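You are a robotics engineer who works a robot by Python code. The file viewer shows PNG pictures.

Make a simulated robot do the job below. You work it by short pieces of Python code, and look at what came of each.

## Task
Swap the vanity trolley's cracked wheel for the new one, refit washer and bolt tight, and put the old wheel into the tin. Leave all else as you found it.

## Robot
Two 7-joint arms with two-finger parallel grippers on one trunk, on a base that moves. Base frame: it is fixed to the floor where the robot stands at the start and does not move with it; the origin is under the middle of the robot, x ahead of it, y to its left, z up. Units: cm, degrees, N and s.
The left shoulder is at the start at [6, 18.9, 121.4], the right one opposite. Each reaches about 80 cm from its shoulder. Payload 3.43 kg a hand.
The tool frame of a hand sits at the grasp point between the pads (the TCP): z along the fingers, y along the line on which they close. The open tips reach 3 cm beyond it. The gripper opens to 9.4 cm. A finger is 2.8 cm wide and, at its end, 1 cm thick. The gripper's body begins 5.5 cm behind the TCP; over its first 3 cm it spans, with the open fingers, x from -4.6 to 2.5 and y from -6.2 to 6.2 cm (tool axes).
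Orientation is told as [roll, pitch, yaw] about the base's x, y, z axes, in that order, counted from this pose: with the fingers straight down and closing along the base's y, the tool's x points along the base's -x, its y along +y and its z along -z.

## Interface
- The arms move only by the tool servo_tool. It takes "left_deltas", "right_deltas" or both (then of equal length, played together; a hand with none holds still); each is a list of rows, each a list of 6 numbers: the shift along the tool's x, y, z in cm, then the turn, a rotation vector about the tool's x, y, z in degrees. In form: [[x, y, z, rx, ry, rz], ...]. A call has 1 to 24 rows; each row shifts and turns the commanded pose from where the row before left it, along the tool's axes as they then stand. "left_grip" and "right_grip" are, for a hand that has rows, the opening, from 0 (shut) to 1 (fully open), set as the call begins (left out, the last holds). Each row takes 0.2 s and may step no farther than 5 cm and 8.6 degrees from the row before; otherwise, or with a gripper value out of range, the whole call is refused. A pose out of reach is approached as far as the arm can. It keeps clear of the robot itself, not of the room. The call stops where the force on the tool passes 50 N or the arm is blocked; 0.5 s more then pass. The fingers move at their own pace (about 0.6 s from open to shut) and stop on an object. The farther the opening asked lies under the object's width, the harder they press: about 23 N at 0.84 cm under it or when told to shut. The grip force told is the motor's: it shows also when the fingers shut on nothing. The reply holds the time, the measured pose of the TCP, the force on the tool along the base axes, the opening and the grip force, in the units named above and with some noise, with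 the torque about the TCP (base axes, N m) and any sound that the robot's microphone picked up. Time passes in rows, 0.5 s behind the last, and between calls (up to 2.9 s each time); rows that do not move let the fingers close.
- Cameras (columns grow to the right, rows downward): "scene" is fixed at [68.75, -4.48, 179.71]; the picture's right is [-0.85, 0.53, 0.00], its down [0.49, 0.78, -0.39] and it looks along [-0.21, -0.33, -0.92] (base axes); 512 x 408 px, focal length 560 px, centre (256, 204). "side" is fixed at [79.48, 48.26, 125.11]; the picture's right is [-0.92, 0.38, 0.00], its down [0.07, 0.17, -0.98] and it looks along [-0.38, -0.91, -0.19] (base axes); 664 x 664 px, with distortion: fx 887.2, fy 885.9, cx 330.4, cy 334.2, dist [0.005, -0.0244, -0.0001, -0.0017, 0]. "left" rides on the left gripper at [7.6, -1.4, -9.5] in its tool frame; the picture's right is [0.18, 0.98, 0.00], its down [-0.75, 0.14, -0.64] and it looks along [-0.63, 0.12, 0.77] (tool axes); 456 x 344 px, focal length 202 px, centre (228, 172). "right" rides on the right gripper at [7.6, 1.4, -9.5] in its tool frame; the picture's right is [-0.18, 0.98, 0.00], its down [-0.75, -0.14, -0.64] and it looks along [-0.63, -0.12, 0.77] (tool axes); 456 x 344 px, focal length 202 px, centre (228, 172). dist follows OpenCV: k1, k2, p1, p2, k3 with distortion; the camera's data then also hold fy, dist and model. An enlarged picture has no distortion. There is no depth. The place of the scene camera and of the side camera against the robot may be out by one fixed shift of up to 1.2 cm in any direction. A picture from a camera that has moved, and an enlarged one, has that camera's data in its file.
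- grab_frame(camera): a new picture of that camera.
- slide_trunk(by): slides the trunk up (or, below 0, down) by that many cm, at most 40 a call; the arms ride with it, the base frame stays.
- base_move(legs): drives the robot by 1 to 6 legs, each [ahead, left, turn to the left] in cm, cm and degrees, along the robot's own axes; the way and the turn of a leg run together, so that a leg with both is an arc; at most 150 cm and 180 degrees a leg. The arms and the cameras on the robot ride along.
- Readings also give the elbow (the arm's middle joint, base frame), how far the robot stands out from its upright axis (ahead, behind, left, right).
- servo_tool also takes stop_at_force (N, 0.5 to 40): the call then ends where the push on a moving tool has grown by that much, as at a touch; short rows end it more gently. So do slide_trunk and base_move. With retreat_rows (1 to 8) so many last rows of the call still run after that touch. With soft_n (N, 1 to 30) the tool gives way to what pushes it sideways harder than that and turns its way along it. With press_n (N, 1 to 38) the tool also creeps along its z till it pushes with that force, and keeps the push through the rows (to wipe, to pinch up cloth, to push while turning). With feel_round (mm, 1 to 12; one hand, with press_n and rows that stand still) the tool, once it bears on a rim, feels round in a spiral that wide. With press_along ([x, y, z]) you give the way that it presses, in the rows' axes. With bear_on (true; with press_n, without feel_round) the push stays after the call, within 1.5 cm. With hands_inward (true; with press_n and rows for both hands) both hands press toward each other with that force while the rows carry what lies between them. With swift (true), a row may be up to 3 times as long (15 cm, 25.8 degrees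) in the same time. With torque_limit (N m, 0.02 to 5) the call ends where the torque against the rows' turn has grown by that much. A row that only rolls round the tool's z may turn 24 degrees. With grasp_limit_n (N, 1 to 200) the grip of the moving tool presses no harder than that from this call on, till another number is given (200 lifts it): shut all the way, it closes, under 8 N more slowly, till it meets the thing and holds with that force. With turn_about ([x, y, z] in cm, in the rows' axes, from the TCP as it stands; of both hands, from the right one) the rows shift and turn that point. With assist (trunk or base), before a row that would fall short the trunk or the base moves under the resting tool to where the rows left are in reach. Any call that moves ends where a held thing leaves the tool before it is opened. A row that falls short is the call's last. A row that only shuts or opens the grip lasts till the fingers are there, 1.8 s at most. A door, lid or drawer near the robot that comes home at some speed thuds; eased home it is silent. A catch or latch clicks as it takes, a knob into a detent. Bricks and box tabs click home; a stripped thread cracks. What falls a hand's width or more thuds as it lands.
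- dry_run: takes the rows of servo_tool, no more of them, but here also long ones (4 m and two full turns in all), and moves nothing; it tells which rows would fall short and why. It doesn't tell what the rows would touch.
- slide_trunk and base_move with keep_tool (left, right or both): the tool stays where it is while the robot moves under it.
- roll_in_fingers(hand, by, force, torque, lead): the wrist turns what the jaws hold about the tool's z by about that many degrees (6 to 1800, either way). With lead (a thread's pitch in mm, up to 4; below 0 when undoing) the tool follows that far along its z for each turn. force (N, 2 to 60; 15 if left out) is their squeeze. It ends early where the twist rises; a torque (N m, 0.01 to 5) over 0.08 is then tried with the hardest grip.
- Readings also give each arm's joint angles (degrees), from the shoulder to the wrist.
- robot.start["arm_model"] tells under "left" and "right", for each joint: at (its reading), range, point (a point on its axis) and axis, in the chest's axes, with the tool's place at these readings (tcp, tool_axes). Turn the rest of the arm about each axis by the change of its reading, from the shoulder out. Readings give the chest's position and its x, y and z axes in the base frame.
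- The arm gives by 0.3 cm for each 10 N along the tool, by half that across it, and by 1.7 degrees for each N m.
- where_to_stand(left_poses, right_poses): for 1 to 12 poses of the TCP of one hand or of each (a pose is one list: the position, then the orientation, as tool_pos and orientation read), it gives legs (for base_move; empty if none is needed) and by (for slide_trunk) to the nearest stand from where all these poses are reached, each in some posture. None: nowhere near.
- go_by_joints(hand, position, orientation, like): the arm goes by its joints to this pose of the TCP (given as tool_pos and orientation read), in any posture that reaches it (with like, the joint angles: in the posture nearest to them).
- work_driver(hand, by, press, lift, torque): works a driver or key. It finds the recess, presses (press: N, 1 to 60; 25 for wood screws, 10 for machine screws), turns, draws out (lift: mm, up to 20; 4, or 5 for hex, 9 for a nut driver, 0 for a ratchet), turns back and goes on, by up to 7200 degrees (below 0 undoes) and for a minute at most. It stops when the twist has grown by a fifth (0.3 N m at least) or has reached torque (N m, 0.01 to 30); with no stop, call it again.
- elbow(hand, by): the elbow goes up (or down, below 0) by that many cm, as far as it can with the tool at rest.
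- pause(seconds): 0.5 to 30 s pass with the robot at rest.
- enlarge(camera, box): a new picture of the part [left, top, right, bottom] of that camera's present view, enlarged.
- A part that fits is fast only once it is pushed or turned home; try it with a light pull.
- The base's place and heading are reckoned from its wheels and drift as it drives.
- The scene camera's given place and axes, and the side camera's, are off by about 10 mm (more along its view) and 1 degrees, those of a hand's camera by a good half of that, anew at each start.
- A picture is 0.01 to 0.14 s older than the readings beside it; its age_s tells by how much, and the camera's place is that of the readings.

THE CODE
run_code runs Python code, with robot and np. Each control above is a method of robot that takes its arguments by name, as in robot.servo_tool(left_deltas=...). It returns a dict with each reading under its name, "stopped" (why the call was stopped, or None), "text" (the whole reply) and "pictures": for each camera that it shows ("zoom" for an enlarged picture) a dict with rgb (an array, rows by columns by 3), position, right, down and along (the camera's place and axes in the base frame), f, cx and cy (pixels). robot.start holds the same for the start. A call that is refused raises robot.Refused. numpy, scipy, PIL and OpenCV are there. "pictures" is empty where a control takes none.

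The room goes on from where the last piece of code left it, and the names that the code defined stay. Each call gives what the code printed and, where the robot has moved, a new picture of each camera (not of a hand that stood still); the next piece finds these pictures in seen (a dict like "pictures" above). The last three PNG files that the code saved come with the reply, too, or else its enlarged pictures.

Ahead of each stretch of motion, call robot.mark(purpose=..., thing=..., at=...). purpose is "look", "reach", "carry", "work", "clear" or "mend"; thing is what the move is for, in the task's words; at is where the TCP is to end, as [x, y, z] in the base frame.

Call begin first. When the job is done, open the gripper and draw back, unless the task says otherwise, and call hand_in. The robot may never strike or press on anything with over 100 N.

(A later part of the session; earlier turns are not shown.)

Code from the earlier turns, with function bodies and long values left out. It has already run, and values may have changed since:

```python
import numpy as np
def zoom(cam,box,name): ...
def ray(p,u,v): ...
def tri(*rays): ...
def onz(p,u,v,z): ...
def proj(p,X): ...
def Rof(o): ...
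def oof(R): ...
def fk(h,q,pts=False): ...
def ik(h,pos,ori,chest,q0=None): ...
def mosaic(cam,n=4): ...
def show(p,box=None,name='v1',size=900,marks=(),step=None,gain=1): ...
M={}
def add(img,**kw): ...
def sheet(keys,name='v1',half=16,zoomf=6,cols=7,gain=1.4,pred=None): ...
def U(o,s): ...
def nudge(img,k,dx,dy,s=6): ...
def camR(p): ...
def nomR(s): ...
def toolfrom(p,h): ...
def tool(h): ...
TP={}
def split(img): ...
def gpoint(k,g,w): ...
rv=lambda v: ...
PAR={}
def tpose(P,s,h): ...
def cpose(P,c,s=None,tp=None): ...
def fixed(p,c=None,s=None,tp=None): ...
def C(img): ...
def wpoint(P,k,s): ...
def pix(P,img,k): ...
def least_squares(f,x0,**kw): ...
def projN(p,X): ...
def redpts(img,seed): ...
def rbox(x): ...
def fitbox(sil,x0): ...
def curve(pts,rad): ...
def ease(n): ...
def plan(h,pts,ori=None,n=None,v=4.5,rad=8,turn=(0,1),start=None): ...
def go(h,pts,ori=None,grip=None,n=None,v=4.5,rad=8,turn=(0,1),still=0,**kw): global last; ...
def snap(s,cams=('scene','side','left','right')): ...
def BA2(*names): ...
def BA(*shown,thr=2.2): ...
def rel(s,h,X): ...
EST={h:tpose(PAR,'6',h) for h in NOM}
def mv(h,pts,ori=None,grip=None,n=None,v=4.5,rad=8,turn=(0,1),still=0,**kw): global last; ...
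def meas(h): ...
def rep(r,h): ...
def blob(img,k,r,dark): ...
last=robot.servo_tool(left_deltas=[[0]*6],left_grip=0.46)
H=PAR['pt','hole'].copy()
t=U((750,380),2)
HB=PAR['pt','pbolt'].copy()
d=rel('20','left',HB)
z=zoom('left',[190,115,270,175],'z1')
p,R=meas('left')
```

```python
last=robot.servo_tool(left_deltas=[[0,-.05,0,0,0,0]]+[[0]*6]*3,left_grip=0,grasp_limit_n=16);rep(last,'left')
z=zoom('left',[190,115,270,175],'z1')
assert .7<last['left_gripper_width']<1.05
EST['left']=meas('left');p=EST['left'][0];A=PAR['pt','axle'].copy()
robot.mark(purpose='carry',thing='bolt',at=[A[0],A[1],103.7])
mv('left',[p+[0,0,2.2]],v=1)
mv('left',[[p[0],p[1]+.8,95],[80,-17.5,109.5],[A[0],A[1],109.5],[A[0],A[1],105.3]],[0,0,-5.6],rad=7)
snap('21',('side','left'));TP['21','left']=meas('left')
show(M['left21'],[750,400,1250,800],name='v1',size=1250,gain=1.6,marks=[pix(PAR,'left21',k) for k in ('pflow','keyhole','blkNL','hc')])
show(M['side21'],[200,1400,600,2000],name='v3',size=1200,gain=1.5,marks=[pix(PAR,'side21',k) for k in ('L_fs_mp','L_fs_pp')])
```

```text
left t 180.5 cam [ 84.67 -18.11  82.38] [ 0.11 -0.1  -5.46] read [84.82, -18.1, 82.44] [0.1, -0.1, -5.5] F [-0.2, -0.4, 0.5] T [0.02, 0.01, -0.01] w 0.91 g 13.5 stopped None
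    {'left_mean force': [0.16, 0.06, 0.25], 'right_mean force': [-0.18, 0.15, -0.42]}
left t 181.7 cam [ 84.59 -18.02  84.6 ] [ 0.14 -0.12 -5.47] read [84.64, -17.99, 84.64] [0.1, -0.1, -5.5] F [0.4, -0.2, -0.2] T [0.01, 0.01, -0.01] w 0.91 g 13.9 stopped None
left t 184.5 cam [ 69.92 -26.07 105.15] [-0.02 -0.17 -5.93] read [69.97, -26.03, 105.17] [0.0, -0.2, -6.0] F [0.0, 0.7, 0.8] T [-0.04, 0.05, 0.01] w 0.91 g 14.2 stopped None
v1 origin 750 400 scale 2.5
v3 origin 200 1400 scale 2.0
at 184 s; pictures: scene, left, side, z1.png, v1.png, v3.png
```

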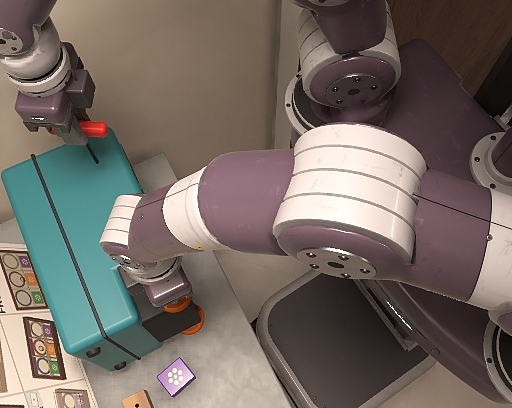

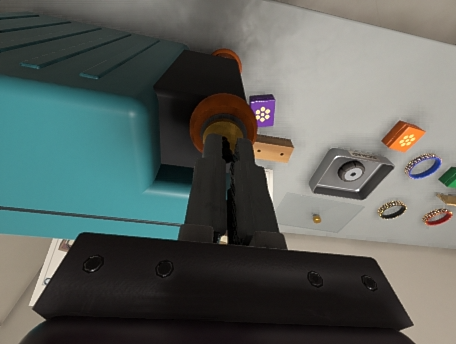

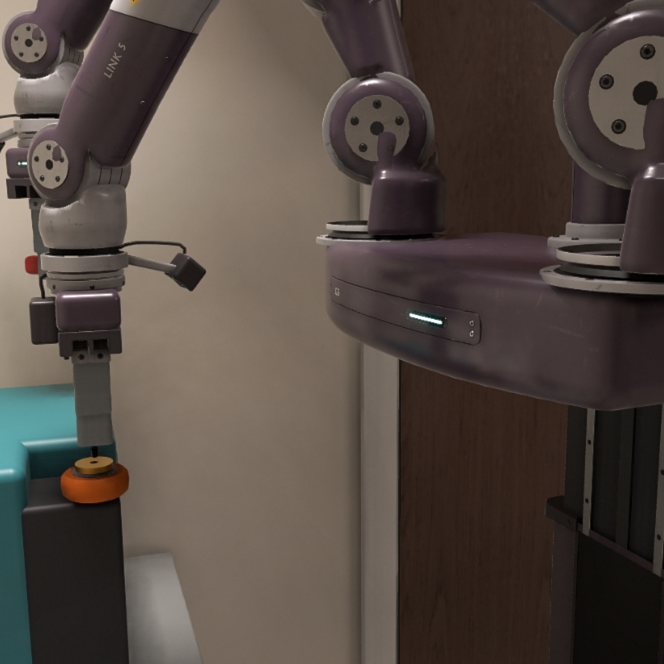

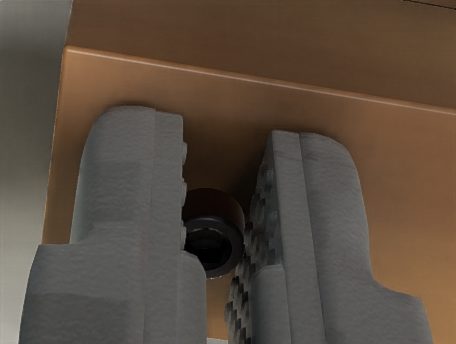

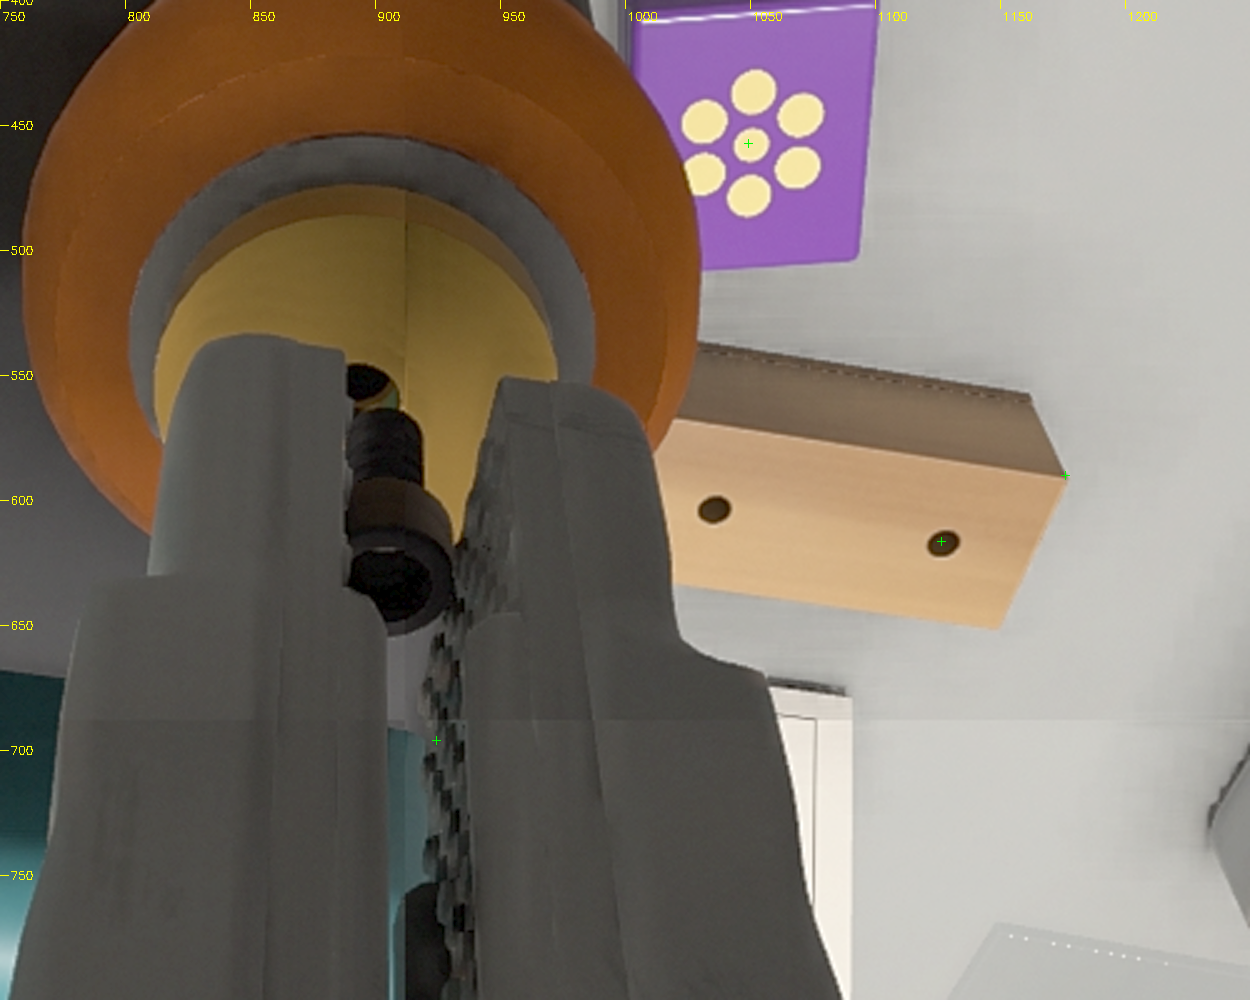

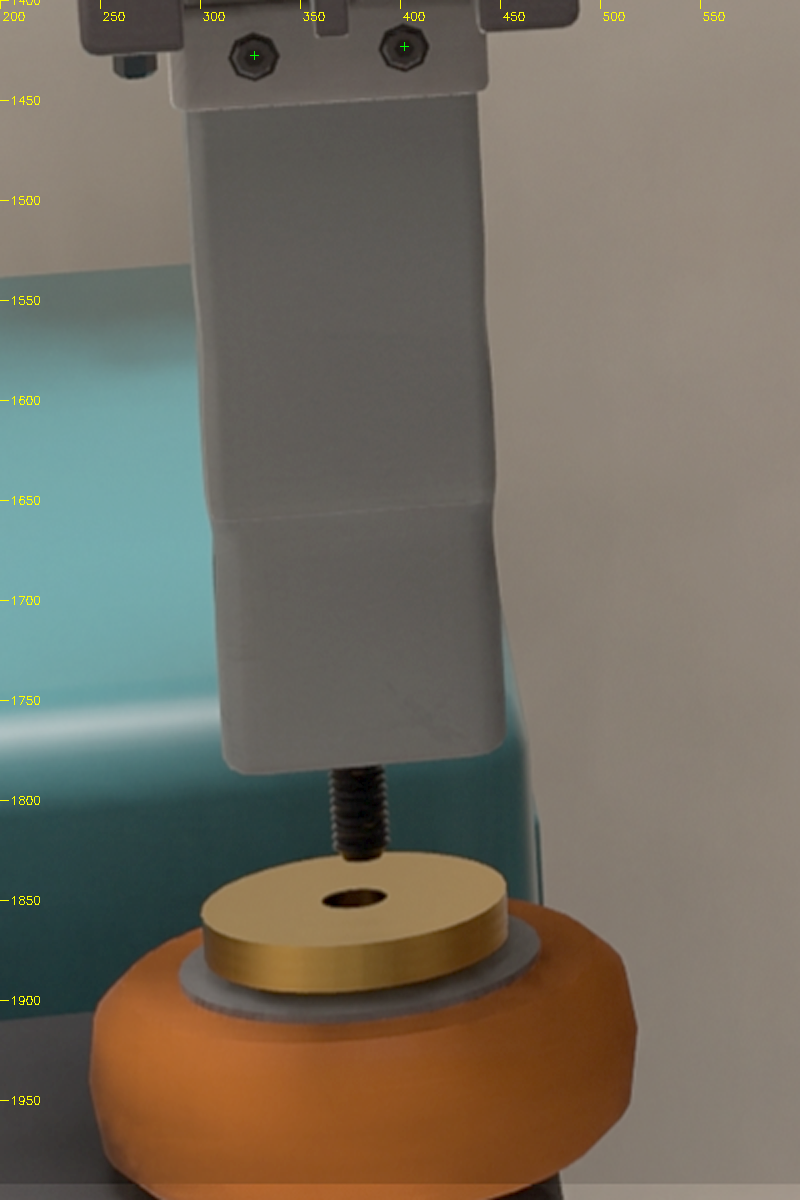

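```python
t=U((200,1400),2);add('side21',L_fs_mp=t(254,56.5),L_fs_pp=t(404.5,47.5),l_btip2=t(362,856),wash2=t(354.5,898))
t=U((750,400),2.5);add('left21',l_btip2=t(385,435),wash2=t(356,402),pflow=t(751.5,145),hole=t(714.5,509.5),keyhole=t(943,544),blkNL=t(1068,477),blkFL=t(999,630))
add('scene19',wash2=(684,1158));blob('scene19','wash2',14,True)
BA('axle','wash2','l_btip2')
EST['left']=tpose(PAR,'21','left');A=PAR['pt','axle'].copy();rel('21','left',A)
print('tip-axle',wpoint(PAR,'l_btip2','21')-A,'tip-washer',wpoint(PAR,'l_btip2','21')-PAR['pt','wash2'])
```

```text
cost 57.0 n 253
axle [ 70.12 -26.32  99.68]
wash2 [ 70.13 -26.3  100.18]
l_btip2 [-0.11  0.02  4.42]
  res right1 R_pad_mp [-0.92 -3.9 ]
  res right0 tcorner [-4.36  0.57]
  res right6 bolt2 [0.34 2.65]
true tool [ 69.94 -26.08 105.15] [-0.03 -0.14 -5.98] target-tool (base) [ 0.18 -0.24 -5.46] (tool) [-0.19 -0.21  5.46]
tip-axle [-0.06  0.24  1.04] tip-washer [-0.07  0.23  0.54]
at 184 s; pictures: none, as the robot has not moved
```

```python
p=EST['left'][0]
mv('left',[p+[.05,-.21,-.38]],n=2)
snap('22',('side','left'));TP['22','left']=meas('left')
show(M['left22'],[750,400,1250,800],name='v1',size=1250,gain=1.6,marks=[pix(PAR,'left22',k) for k in ('pflow','keyhole','blkNL','hole')])
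show(M['side22'],[200,1400,600,2000],name='v3',size=1200,gain=1.5,marks=[pix(PAR,'side22',k) for k in ('L_fs_mp','L_fs_pp')])
```

```text
left t 185.3 cam [ 69.99 -26.34 104.79] [-0.04 -0.14 -5.89] read [70.07, -26.42, 104.81] [0.1, -0.2, -6.0] F [0.0, -0.6, -0.4] T [-0.01, -0.03, 0.0] w 0.91 g 14.0 stopped None
v1 origin 750 400 scale 2.5
v3 origin 200 1400 scale 2.0
at 185 s; pictures: scene, left, side, v1.png, v3.png
```

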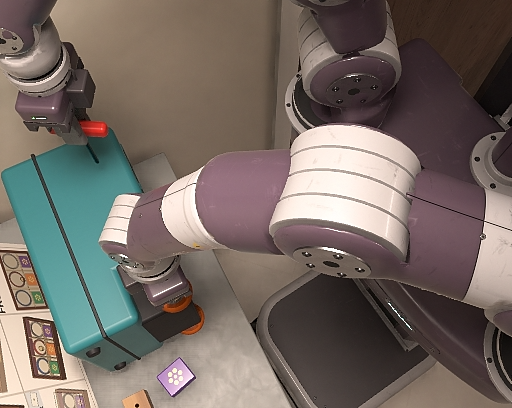

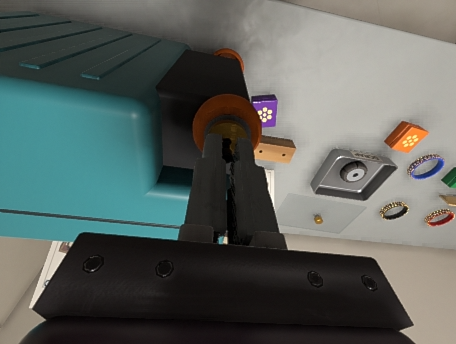

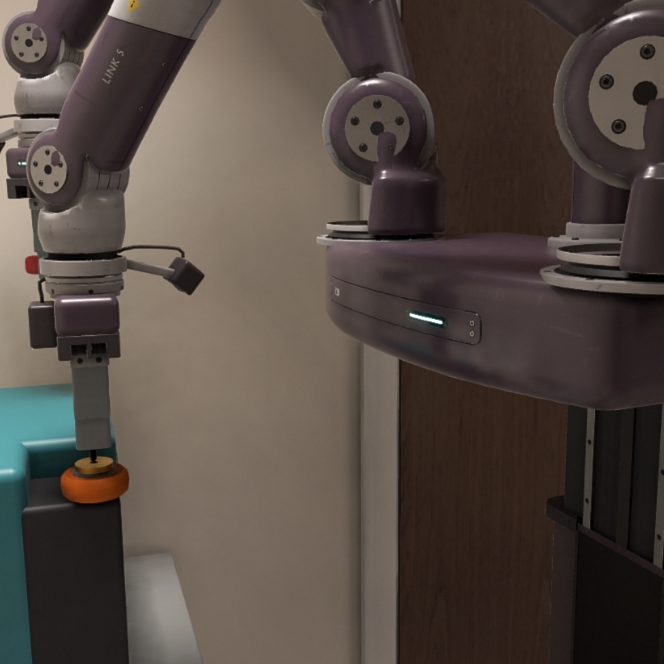

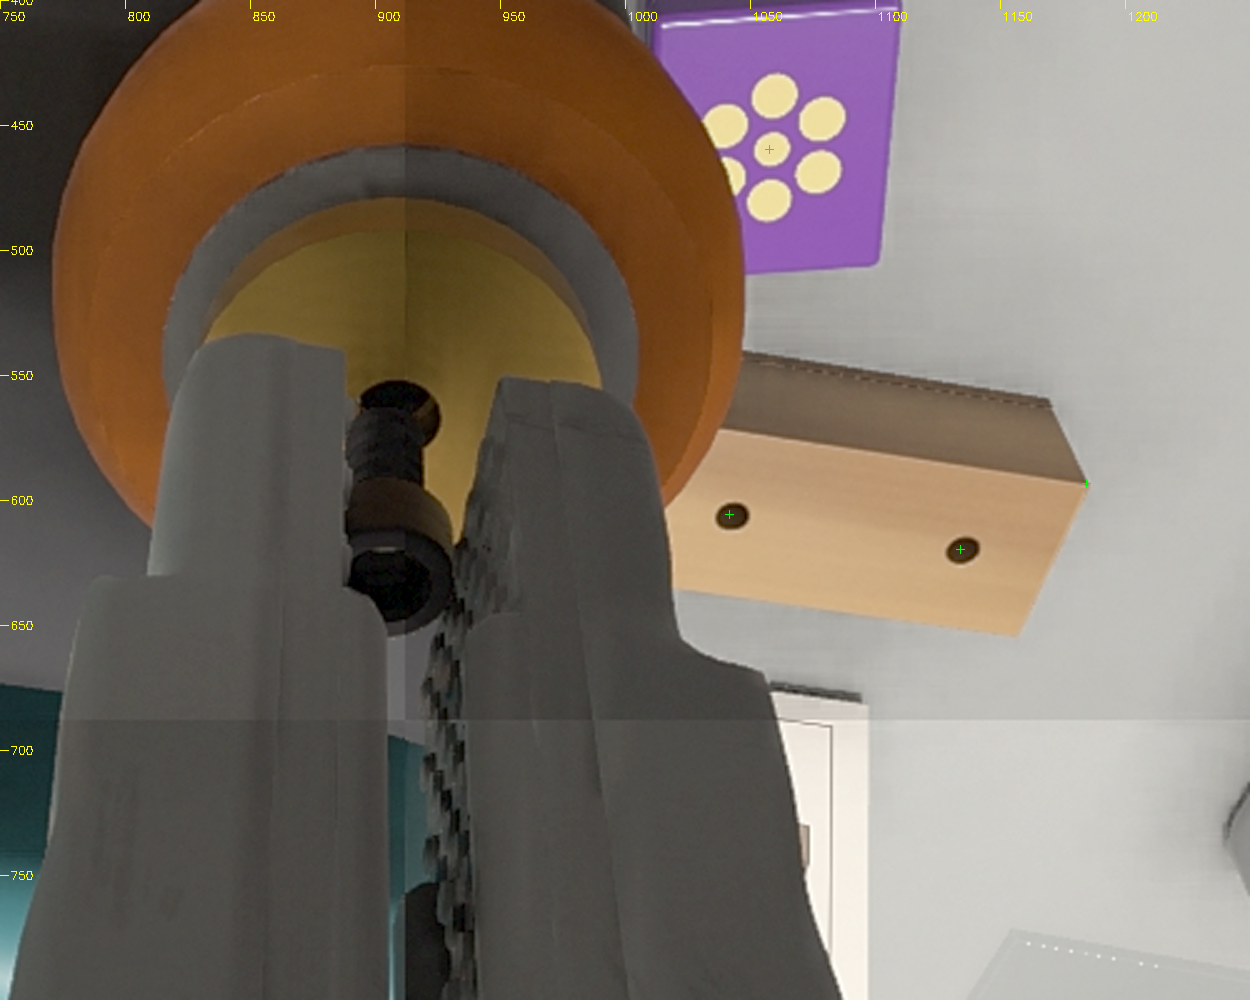

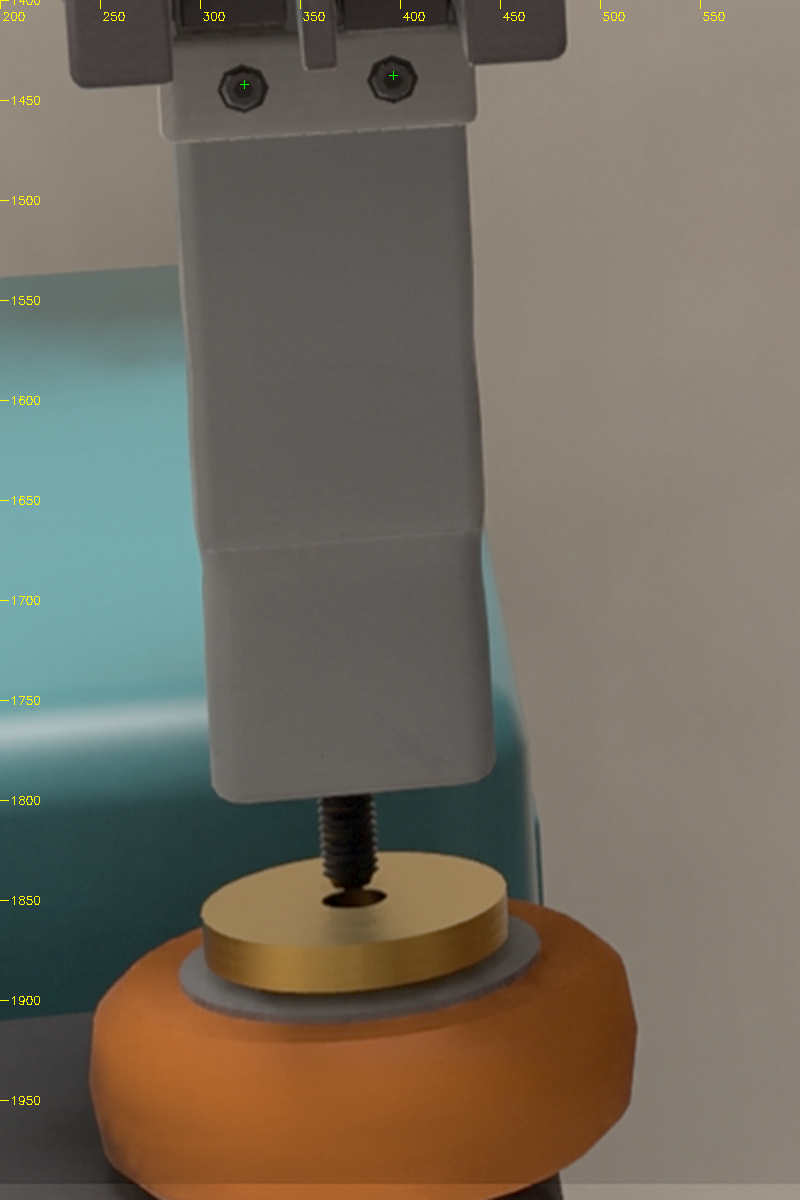

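```python
EST['left']=(np.array([70.04,-26.42,104.77]),EST['left'][1]);p=EST['left'][0]
mv('left',[p+[-.01,.05,-.15],p+[-.01,.05,-1.35]],v=.25,rad=.05,stop_at_force=3)
z=zoom('side',[55,425,135,505],'z2');z=zoom('left',[190,115,270,175],'z1');show(z,name='z1',gain=1.8)
```

```text
left t 186.9 cam [ 70.15 -26.47 104.13] [ 0.04 -0.12 -5.92] read [70.12, -26.4, 104.06] [0.1, -0.2, -6.0] F [0.0, 0.7, -0.1] T [0.04, 0.02, 0.0] w 0.91 g 13.5 stopped stopped in row 6 (left hand): the force on the tool changed by as much as was asked; the commanded pose now lies on the row's line, as far along as the tool got
    {'stopped in row 6 (left hand)': "the force on the tool changed by as much as was asked; the commanded pose now lies on the row's line, as far along as the tool got"}
z1 origin 0 0 scale 1.9737
at 187 s; pictures: scene, left, side, z2.png, z1.png
```

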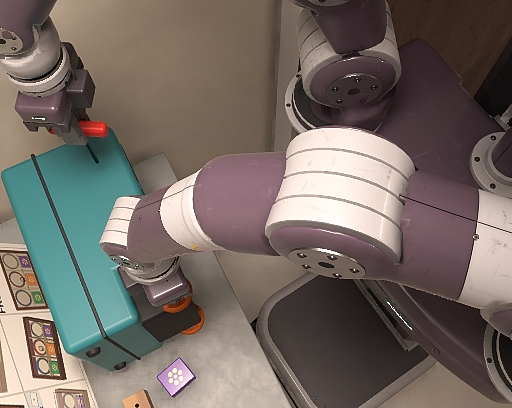

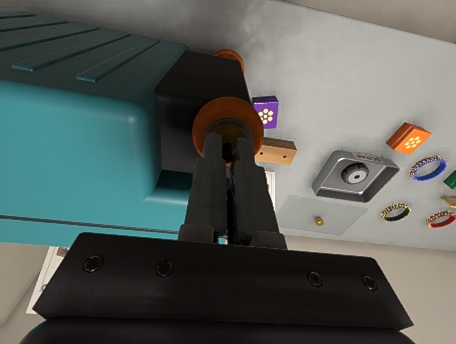

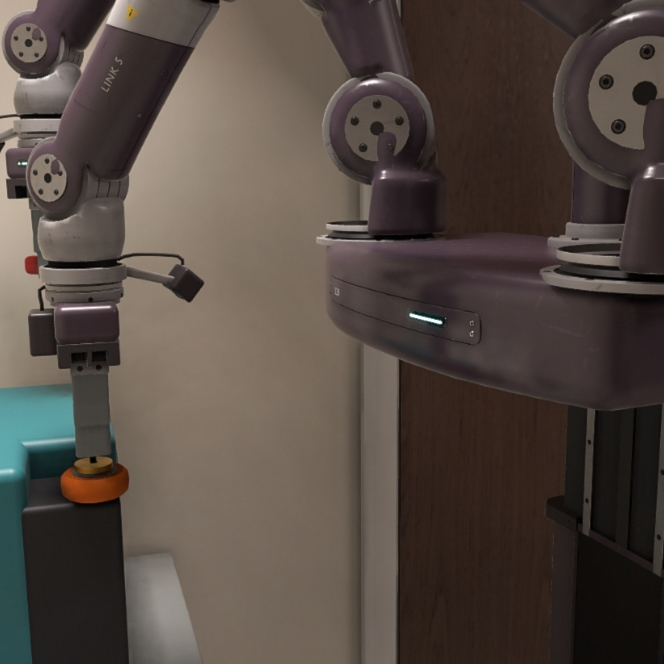

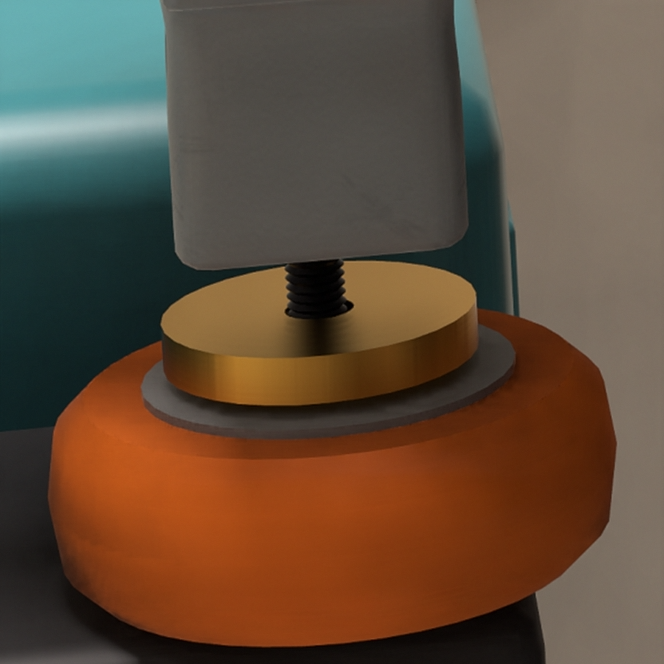

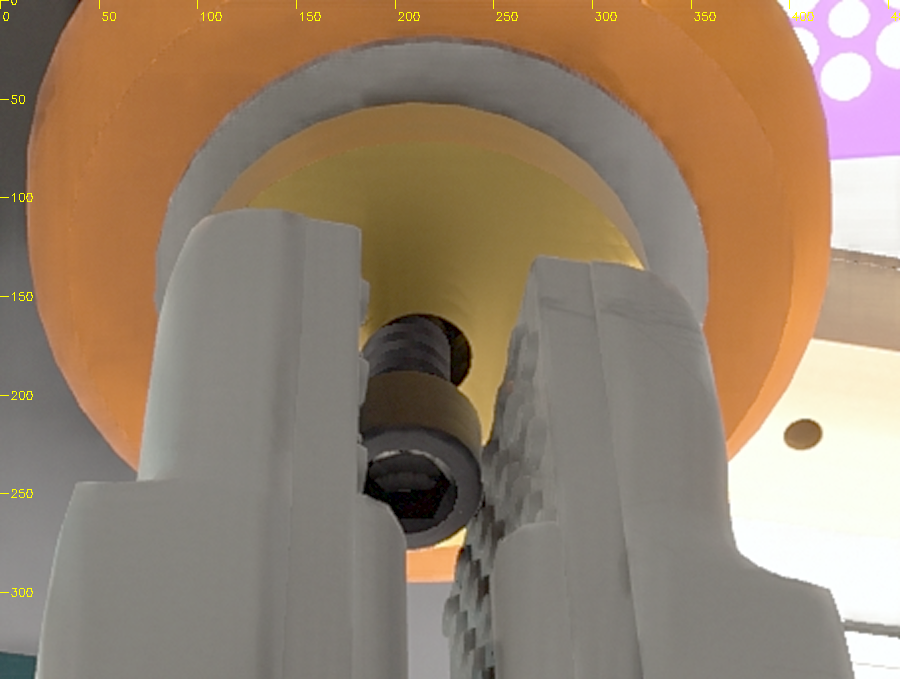

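```python
p=EST['left'][0]
robot.mark(purpose='work',thing='bolt',at=[70.03,-26.32,103.6])
rows=plan('left',[p+[-.04,.10,0]],n=1,start=EST['left'])+[[0]*6]+[[0,0,.14,0,0,0]]*4
last=robot.servo_tool(left_deltas=rows,stop_at_force=3.5);rep(last,'left');EST['left']=meas('left')
z=zoom('side',[55,425,135,505],'z2');z=zoom('left',[190,115,270,175],'z1');show(z,name='z1',gain=1.8)
```

```text
left t 188.4 cam [ 70.15 -26.49 104.17] [ 0.02 -0.14 -5.91] read [70.12, -26.42, 104.11] [0.1, -0.2, -6.0] F [0.1, -0.1, -0.5] T [0.01, -0.03, -0.04] w 0.91 g 13.9 stopped stopped in row 5 (left hand): the force on the tool changed by as much as was asked; the commanded pose now lies on the row's line, as far along as the tool got
    {'stopped in row 5 (left hand)': "the force on the tool changed by as much as was asked; the commanded pose now lies on the row's line, as far along as the tool got"}
z1 origin 0 0 scale 1.9737
at 188 s; pictures: scene, side, z2.png, z1.png
```

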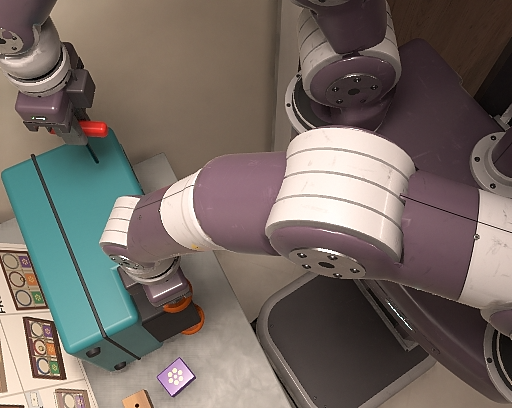

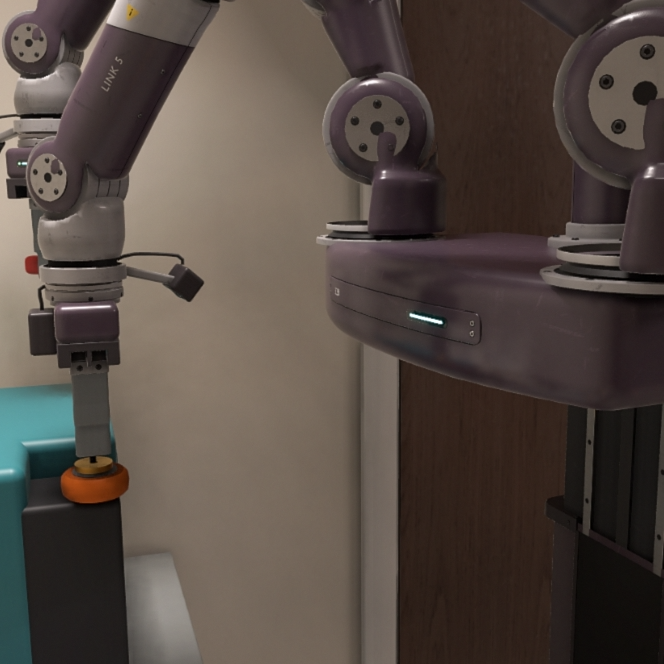

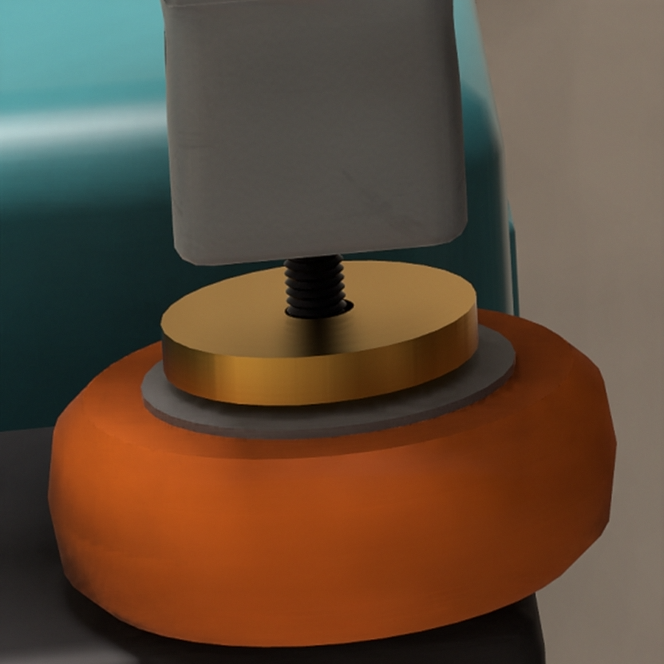

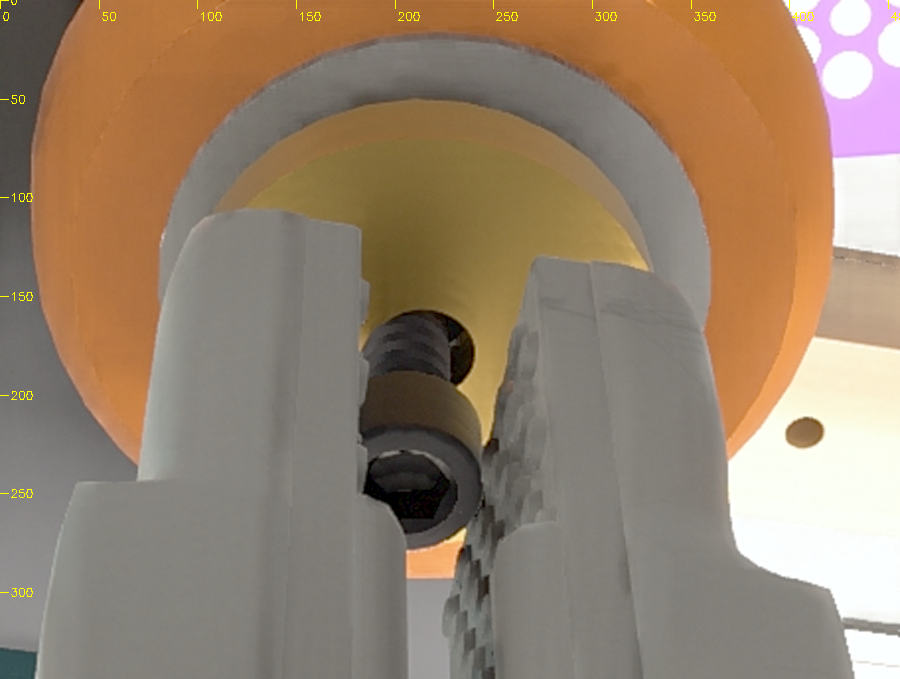

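```python
p=EST['left'][0]
mv('left',[p+[-.05,.13,0.02]],n=1)
z=zoom('side',[55,425,135,505],'z2');z=zoom('left',[190,115,270,175],'z1');show(z,name='z1',gain=1.8)
```

```text
left t 188.7 cam [ 70.02 -26.29 104.06] [-0.15 -0.18 -5.91] read [70.18, -26.13, 104.1] [0.0, -0.2, -6.0] F [-0.5, 0.3, -1.2] T [0.05, -0.01, -0.03] w 0.91 g 13.9 stopped None
z1 origin 0 0 scale 1.9737
at 189 s; pictures: scene, side, z2.png, z1.png
```

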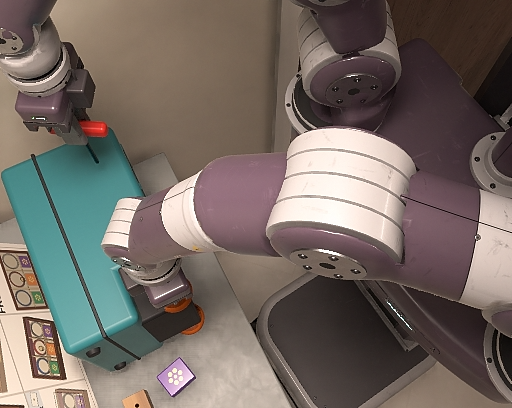

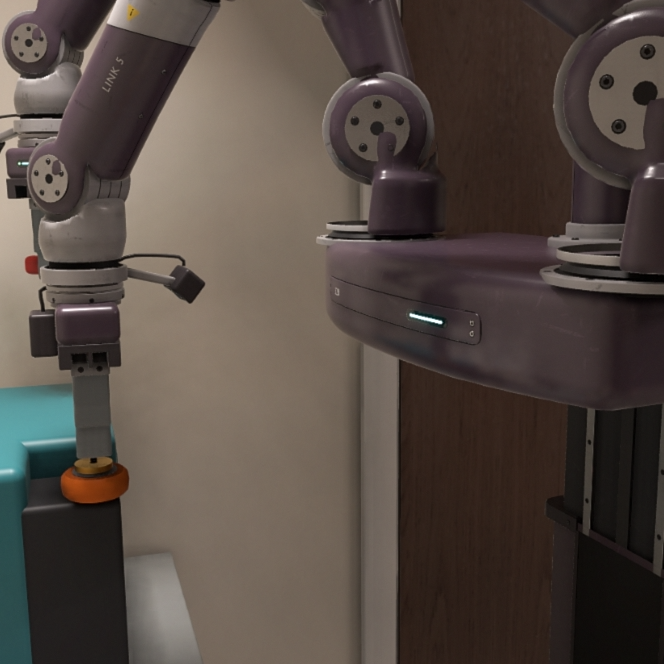

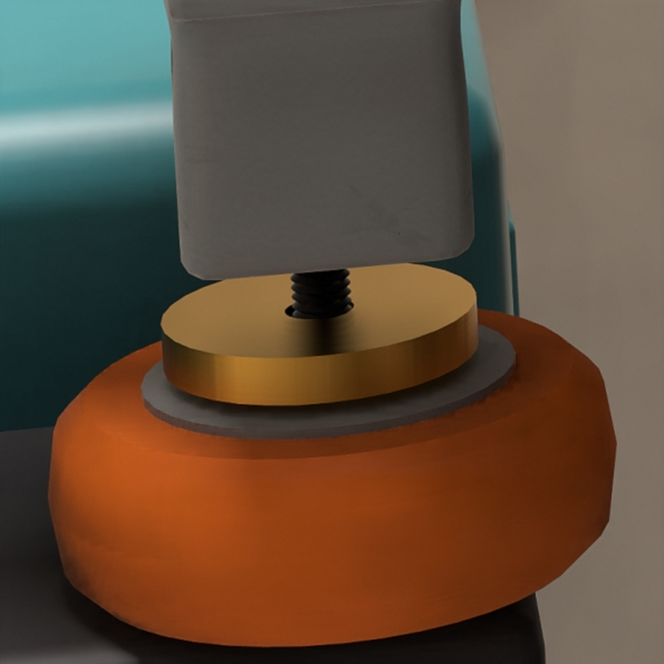

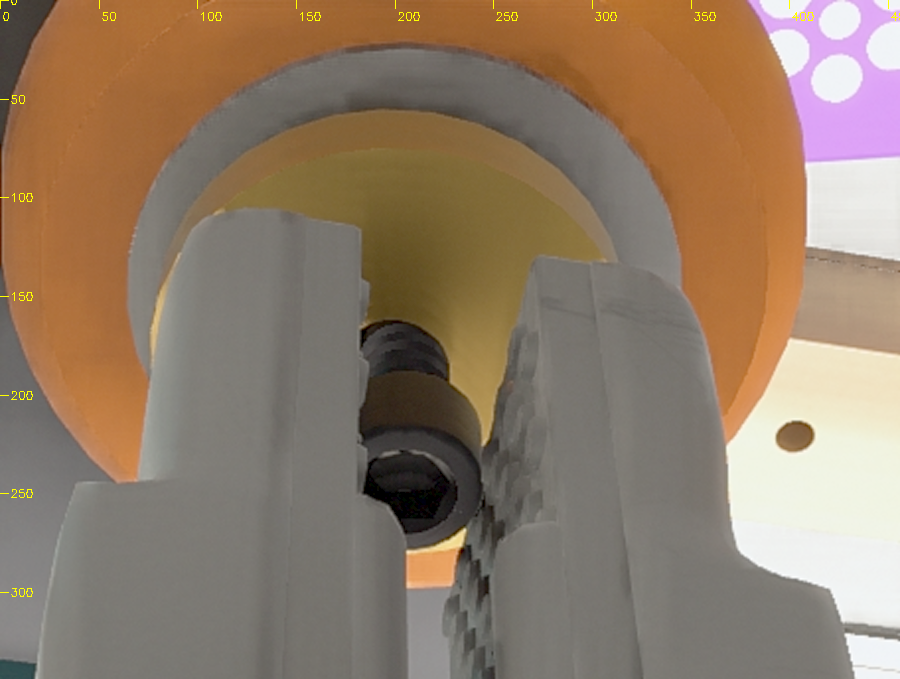

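```python
last=robot.servo_tool(left_deltas=[[0,0,.13,0,0,0]]*5,stop_at_force=4);rep(last,'left');EST['left']=meas('left')
z=zoom('side',[55,425,135,505],'z2');z=zoom('left',[190,115,270,175],'z1');show(z,name='z1',gain=1.8)
```

```text
left t 190.6 cam [ 70.03 -26.3  103.7 ] [-0.07 -0.33 -5.91] read [70.06, -26.31, 103.82] [0.1, -0.3, -6.0] F [2.0, 0.5, 0.2] T [0.03, -0.04, 0.02] w 0.91 g 13.6 stopped stopped in row 5 (left hand): the force on the tool changed by as much as was asked; the commanded pose now lies on the row's line, as far along as the tool got
    {'stopped in row 5 (left hand)': "the force on the tool changed by as much as was asked; the commanded pose now lies on the row's line, as far along as the tool got"}
z1 origin 0 0 scale 1.9737
at 191 s; pictures: scene, left, side, z2.png, z1.png
```

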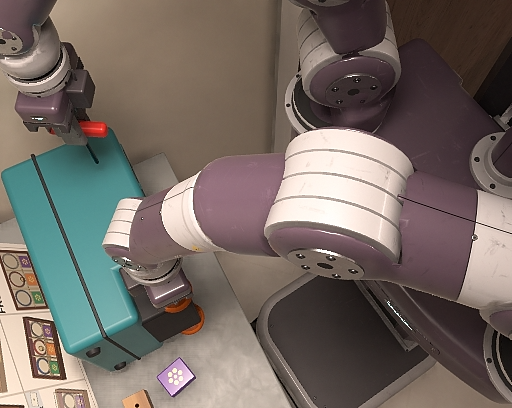

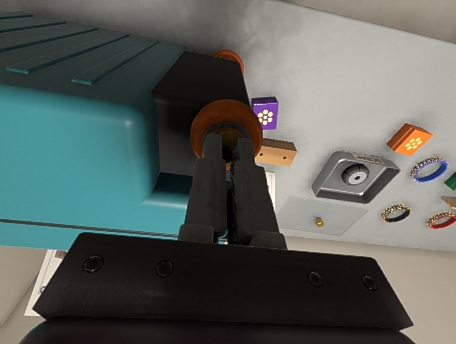

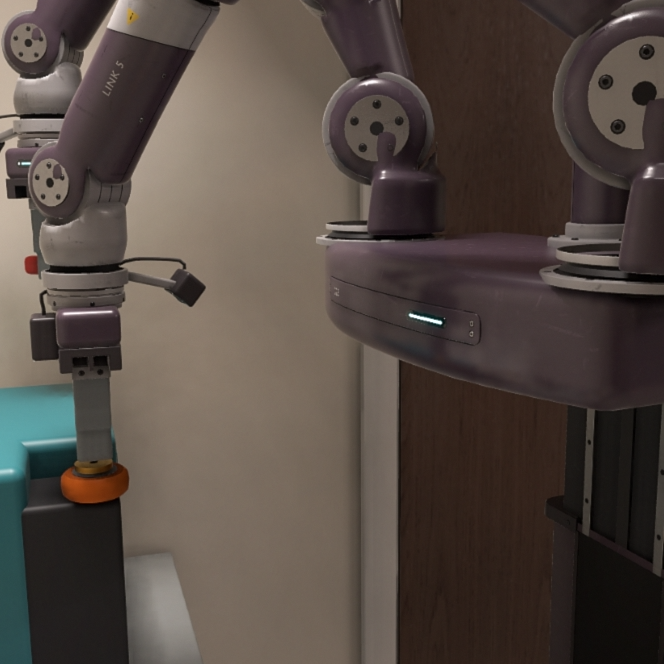

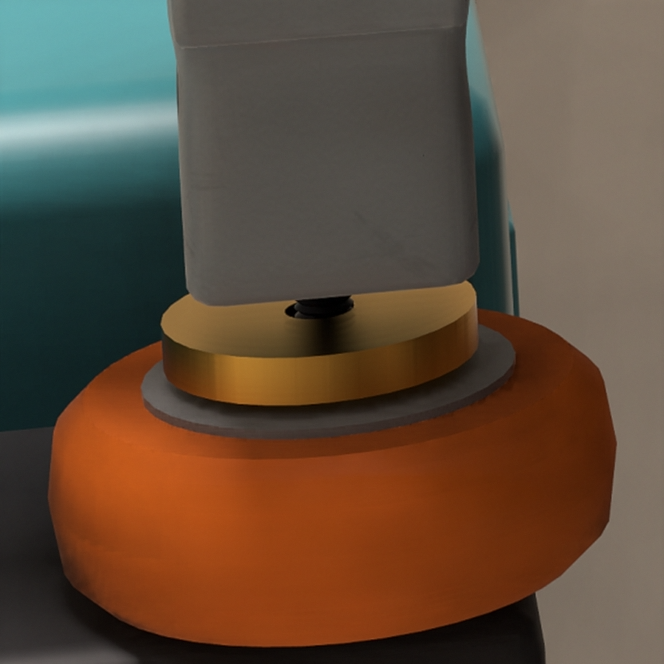

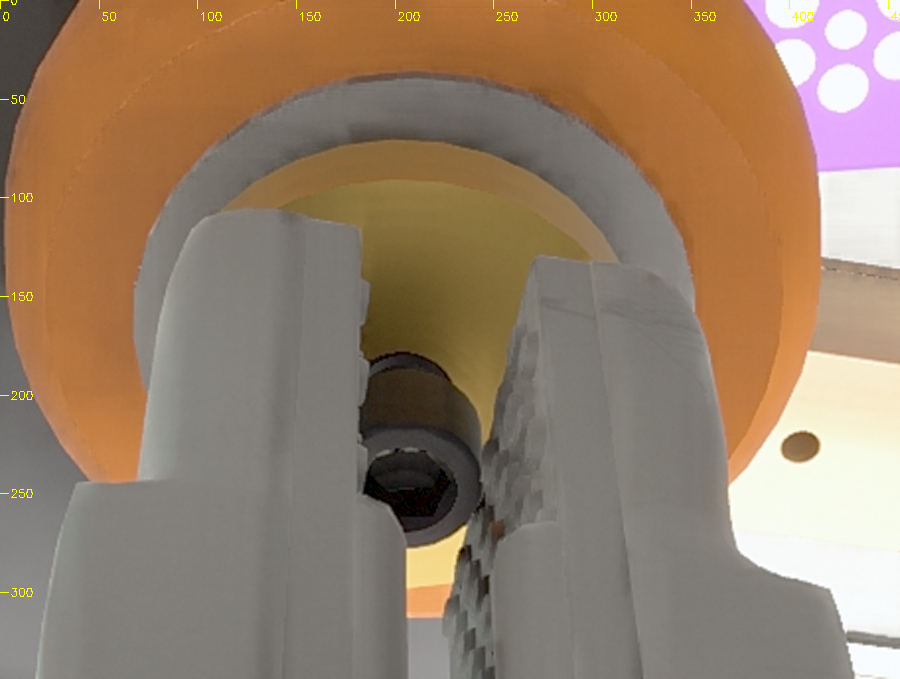

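```python
robot.mark(purpose='work',thing='bolt',at=[70.12,-26.32,103.3])
last=robot.servo_tool(left_deltas=[[0,0,0,0,0,a] for a in [5,10]+[15]*12],turn_about=[-.08,.01,4.4],press_n=2.5,torque_limit=.2);rep(last,'left');EST['left']=meas('left')
print(last['left_joint angles'])
z=zoom('side',[55,425,135,505],'z2');z=zoom('left',[190,115,270,175],'z1');z['cam']='left';p,R=EST['left']
show(z,name='z1',gain=1.8,marks=[proj(fixed(z,tp=(p,R)),p+R@[0,0,k]) for k in (2.42,3.02)])
```

```text
left t 193.8 cam [ 70.17 -26.32 103.72] [ -0.04   0.54 159.01] read [70.14, -26.3, 103.66] [0.0, 0.6, 158.9] F [3.0, -2.0, 3.2] T [-0.02, -0.12, 0.03] w 0.87 g 13.3 stopped None
[-48.2, 38.2, 29.8, 76.0, -0.5, 35.3, -152.8]
z1 origin 0 0 scale 1.9737
at 194 s; pictures: scene, left, side, z2.png, z1.png
```

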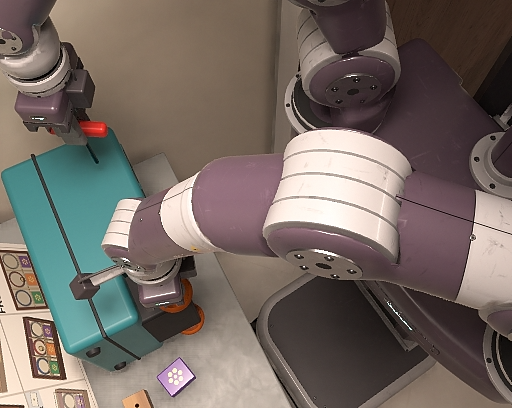

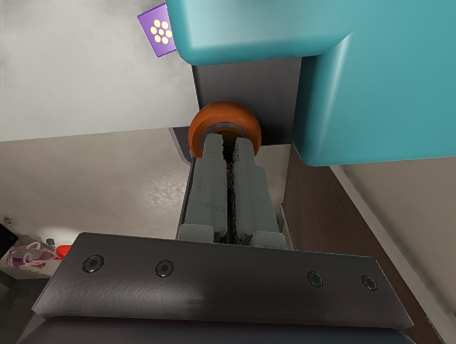

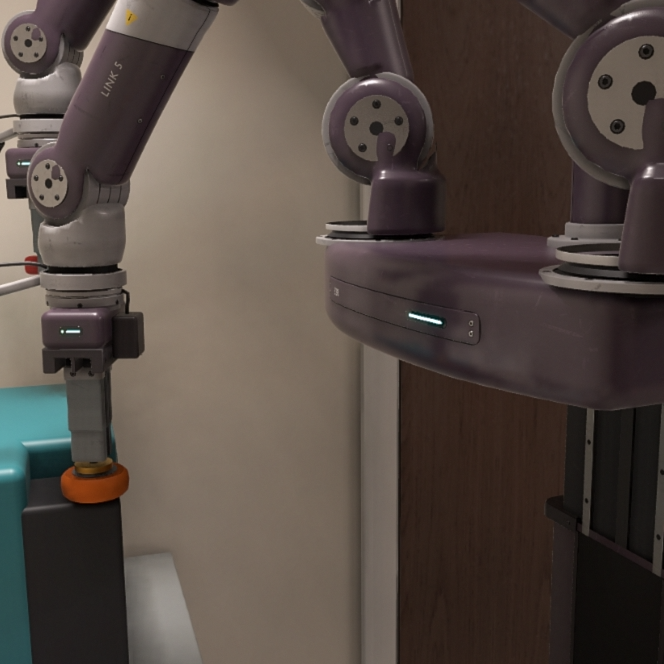

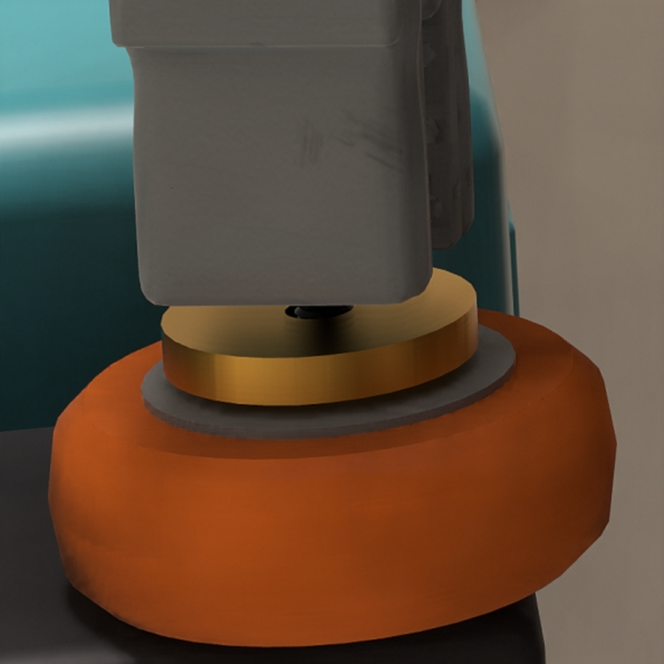

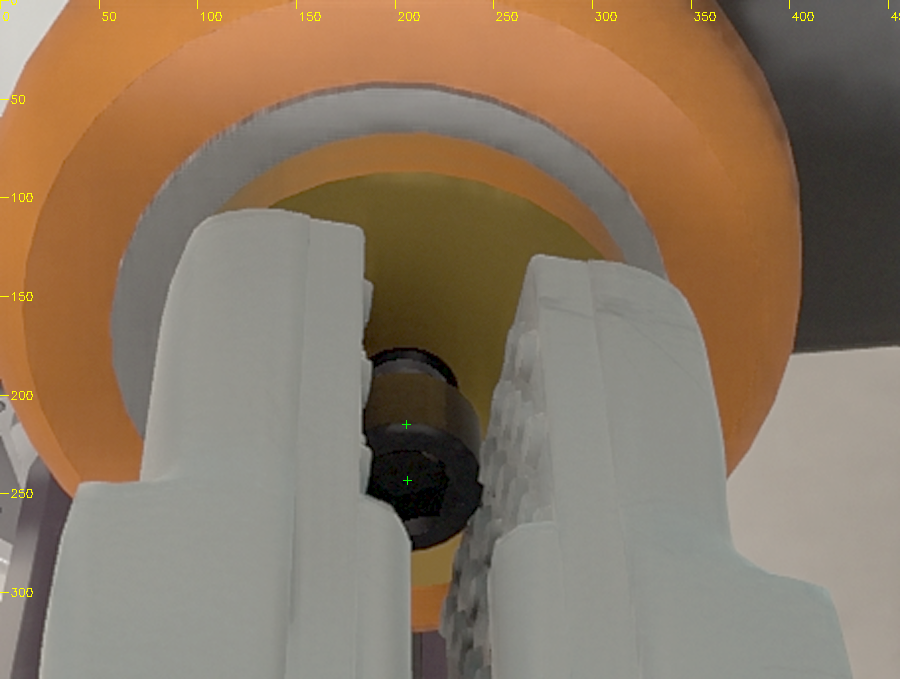

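```python
last=robot.roll_in_fingers(hand='left',by=1440,force=15,lead=1);print(last['text']);EST['left']=meas('left')
z=zoom('side',[55,425,135,505],'z2');z=zoom('left',[190,115,270,175],'z1');z['cam']='left';p,R=EST['left']
show(z,name='z1',gain=1.8,marks=[proj(fixed(z,tp=(p,R)),p+R@[0,0,k]) for k in (2.42,3.02)])
```

```text
time: 245.4
left_tool_pos: [70.27, -26.32, 103.37]
left_orientation: [-0.3, -0.3, 157.4]
left_contact_force: [-0.9, 0.2, 0.4]
left_mean force: [-0.71, 0.0, 0.06]
left_torque: [-0.01, 0.02, -0.01]
left_gripper_width: 1.57
left_grip_force: 0.0
left_joint angles: [-48.2, 39.3, 29.4, 75.2, -0.3, 36.4, -154.5]
left_elbow: [57.65, -12.56, 143.98]
right_tool_pos: [70.07, -47.6, 117.12]
right_orientation: [0.3, -0.2, 143.7]
right_contact_force: [-0.3, 0.2, -0.4]
right_mean force: [-0.04, 0.08, -0.17]
right_torque: [-0.02, 0.0, 0.0]
right_gripper_width: 1.58
right_grip_force: 22.9
right_joint angles: [29.3, 14.5, 13.5, 113.4, -0.6, 38.7, -172.2]
right_elbow: [52.9, -37.95, 156.55]
trunk travel left (down, up): [-86.2, 12.8]
robot x, y, heading: [33.92, -12.04, 0.4]
stands out: [46.2, 24.5, 28.0, 44.2]
chest position: [34.27, -12.24, 128.91]
chest axes: [[1.0, 0.0068, -0.0014], [-0.0068, 1.0, 0.0015], [0.0014, -0.0015, 1.0]]
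fingers rolled: 1440.0
strokes: 9
z1 origin 0 0 scale 1.9737
at 245 s; pictures: scene, left, side, z2.png, z1.png
```

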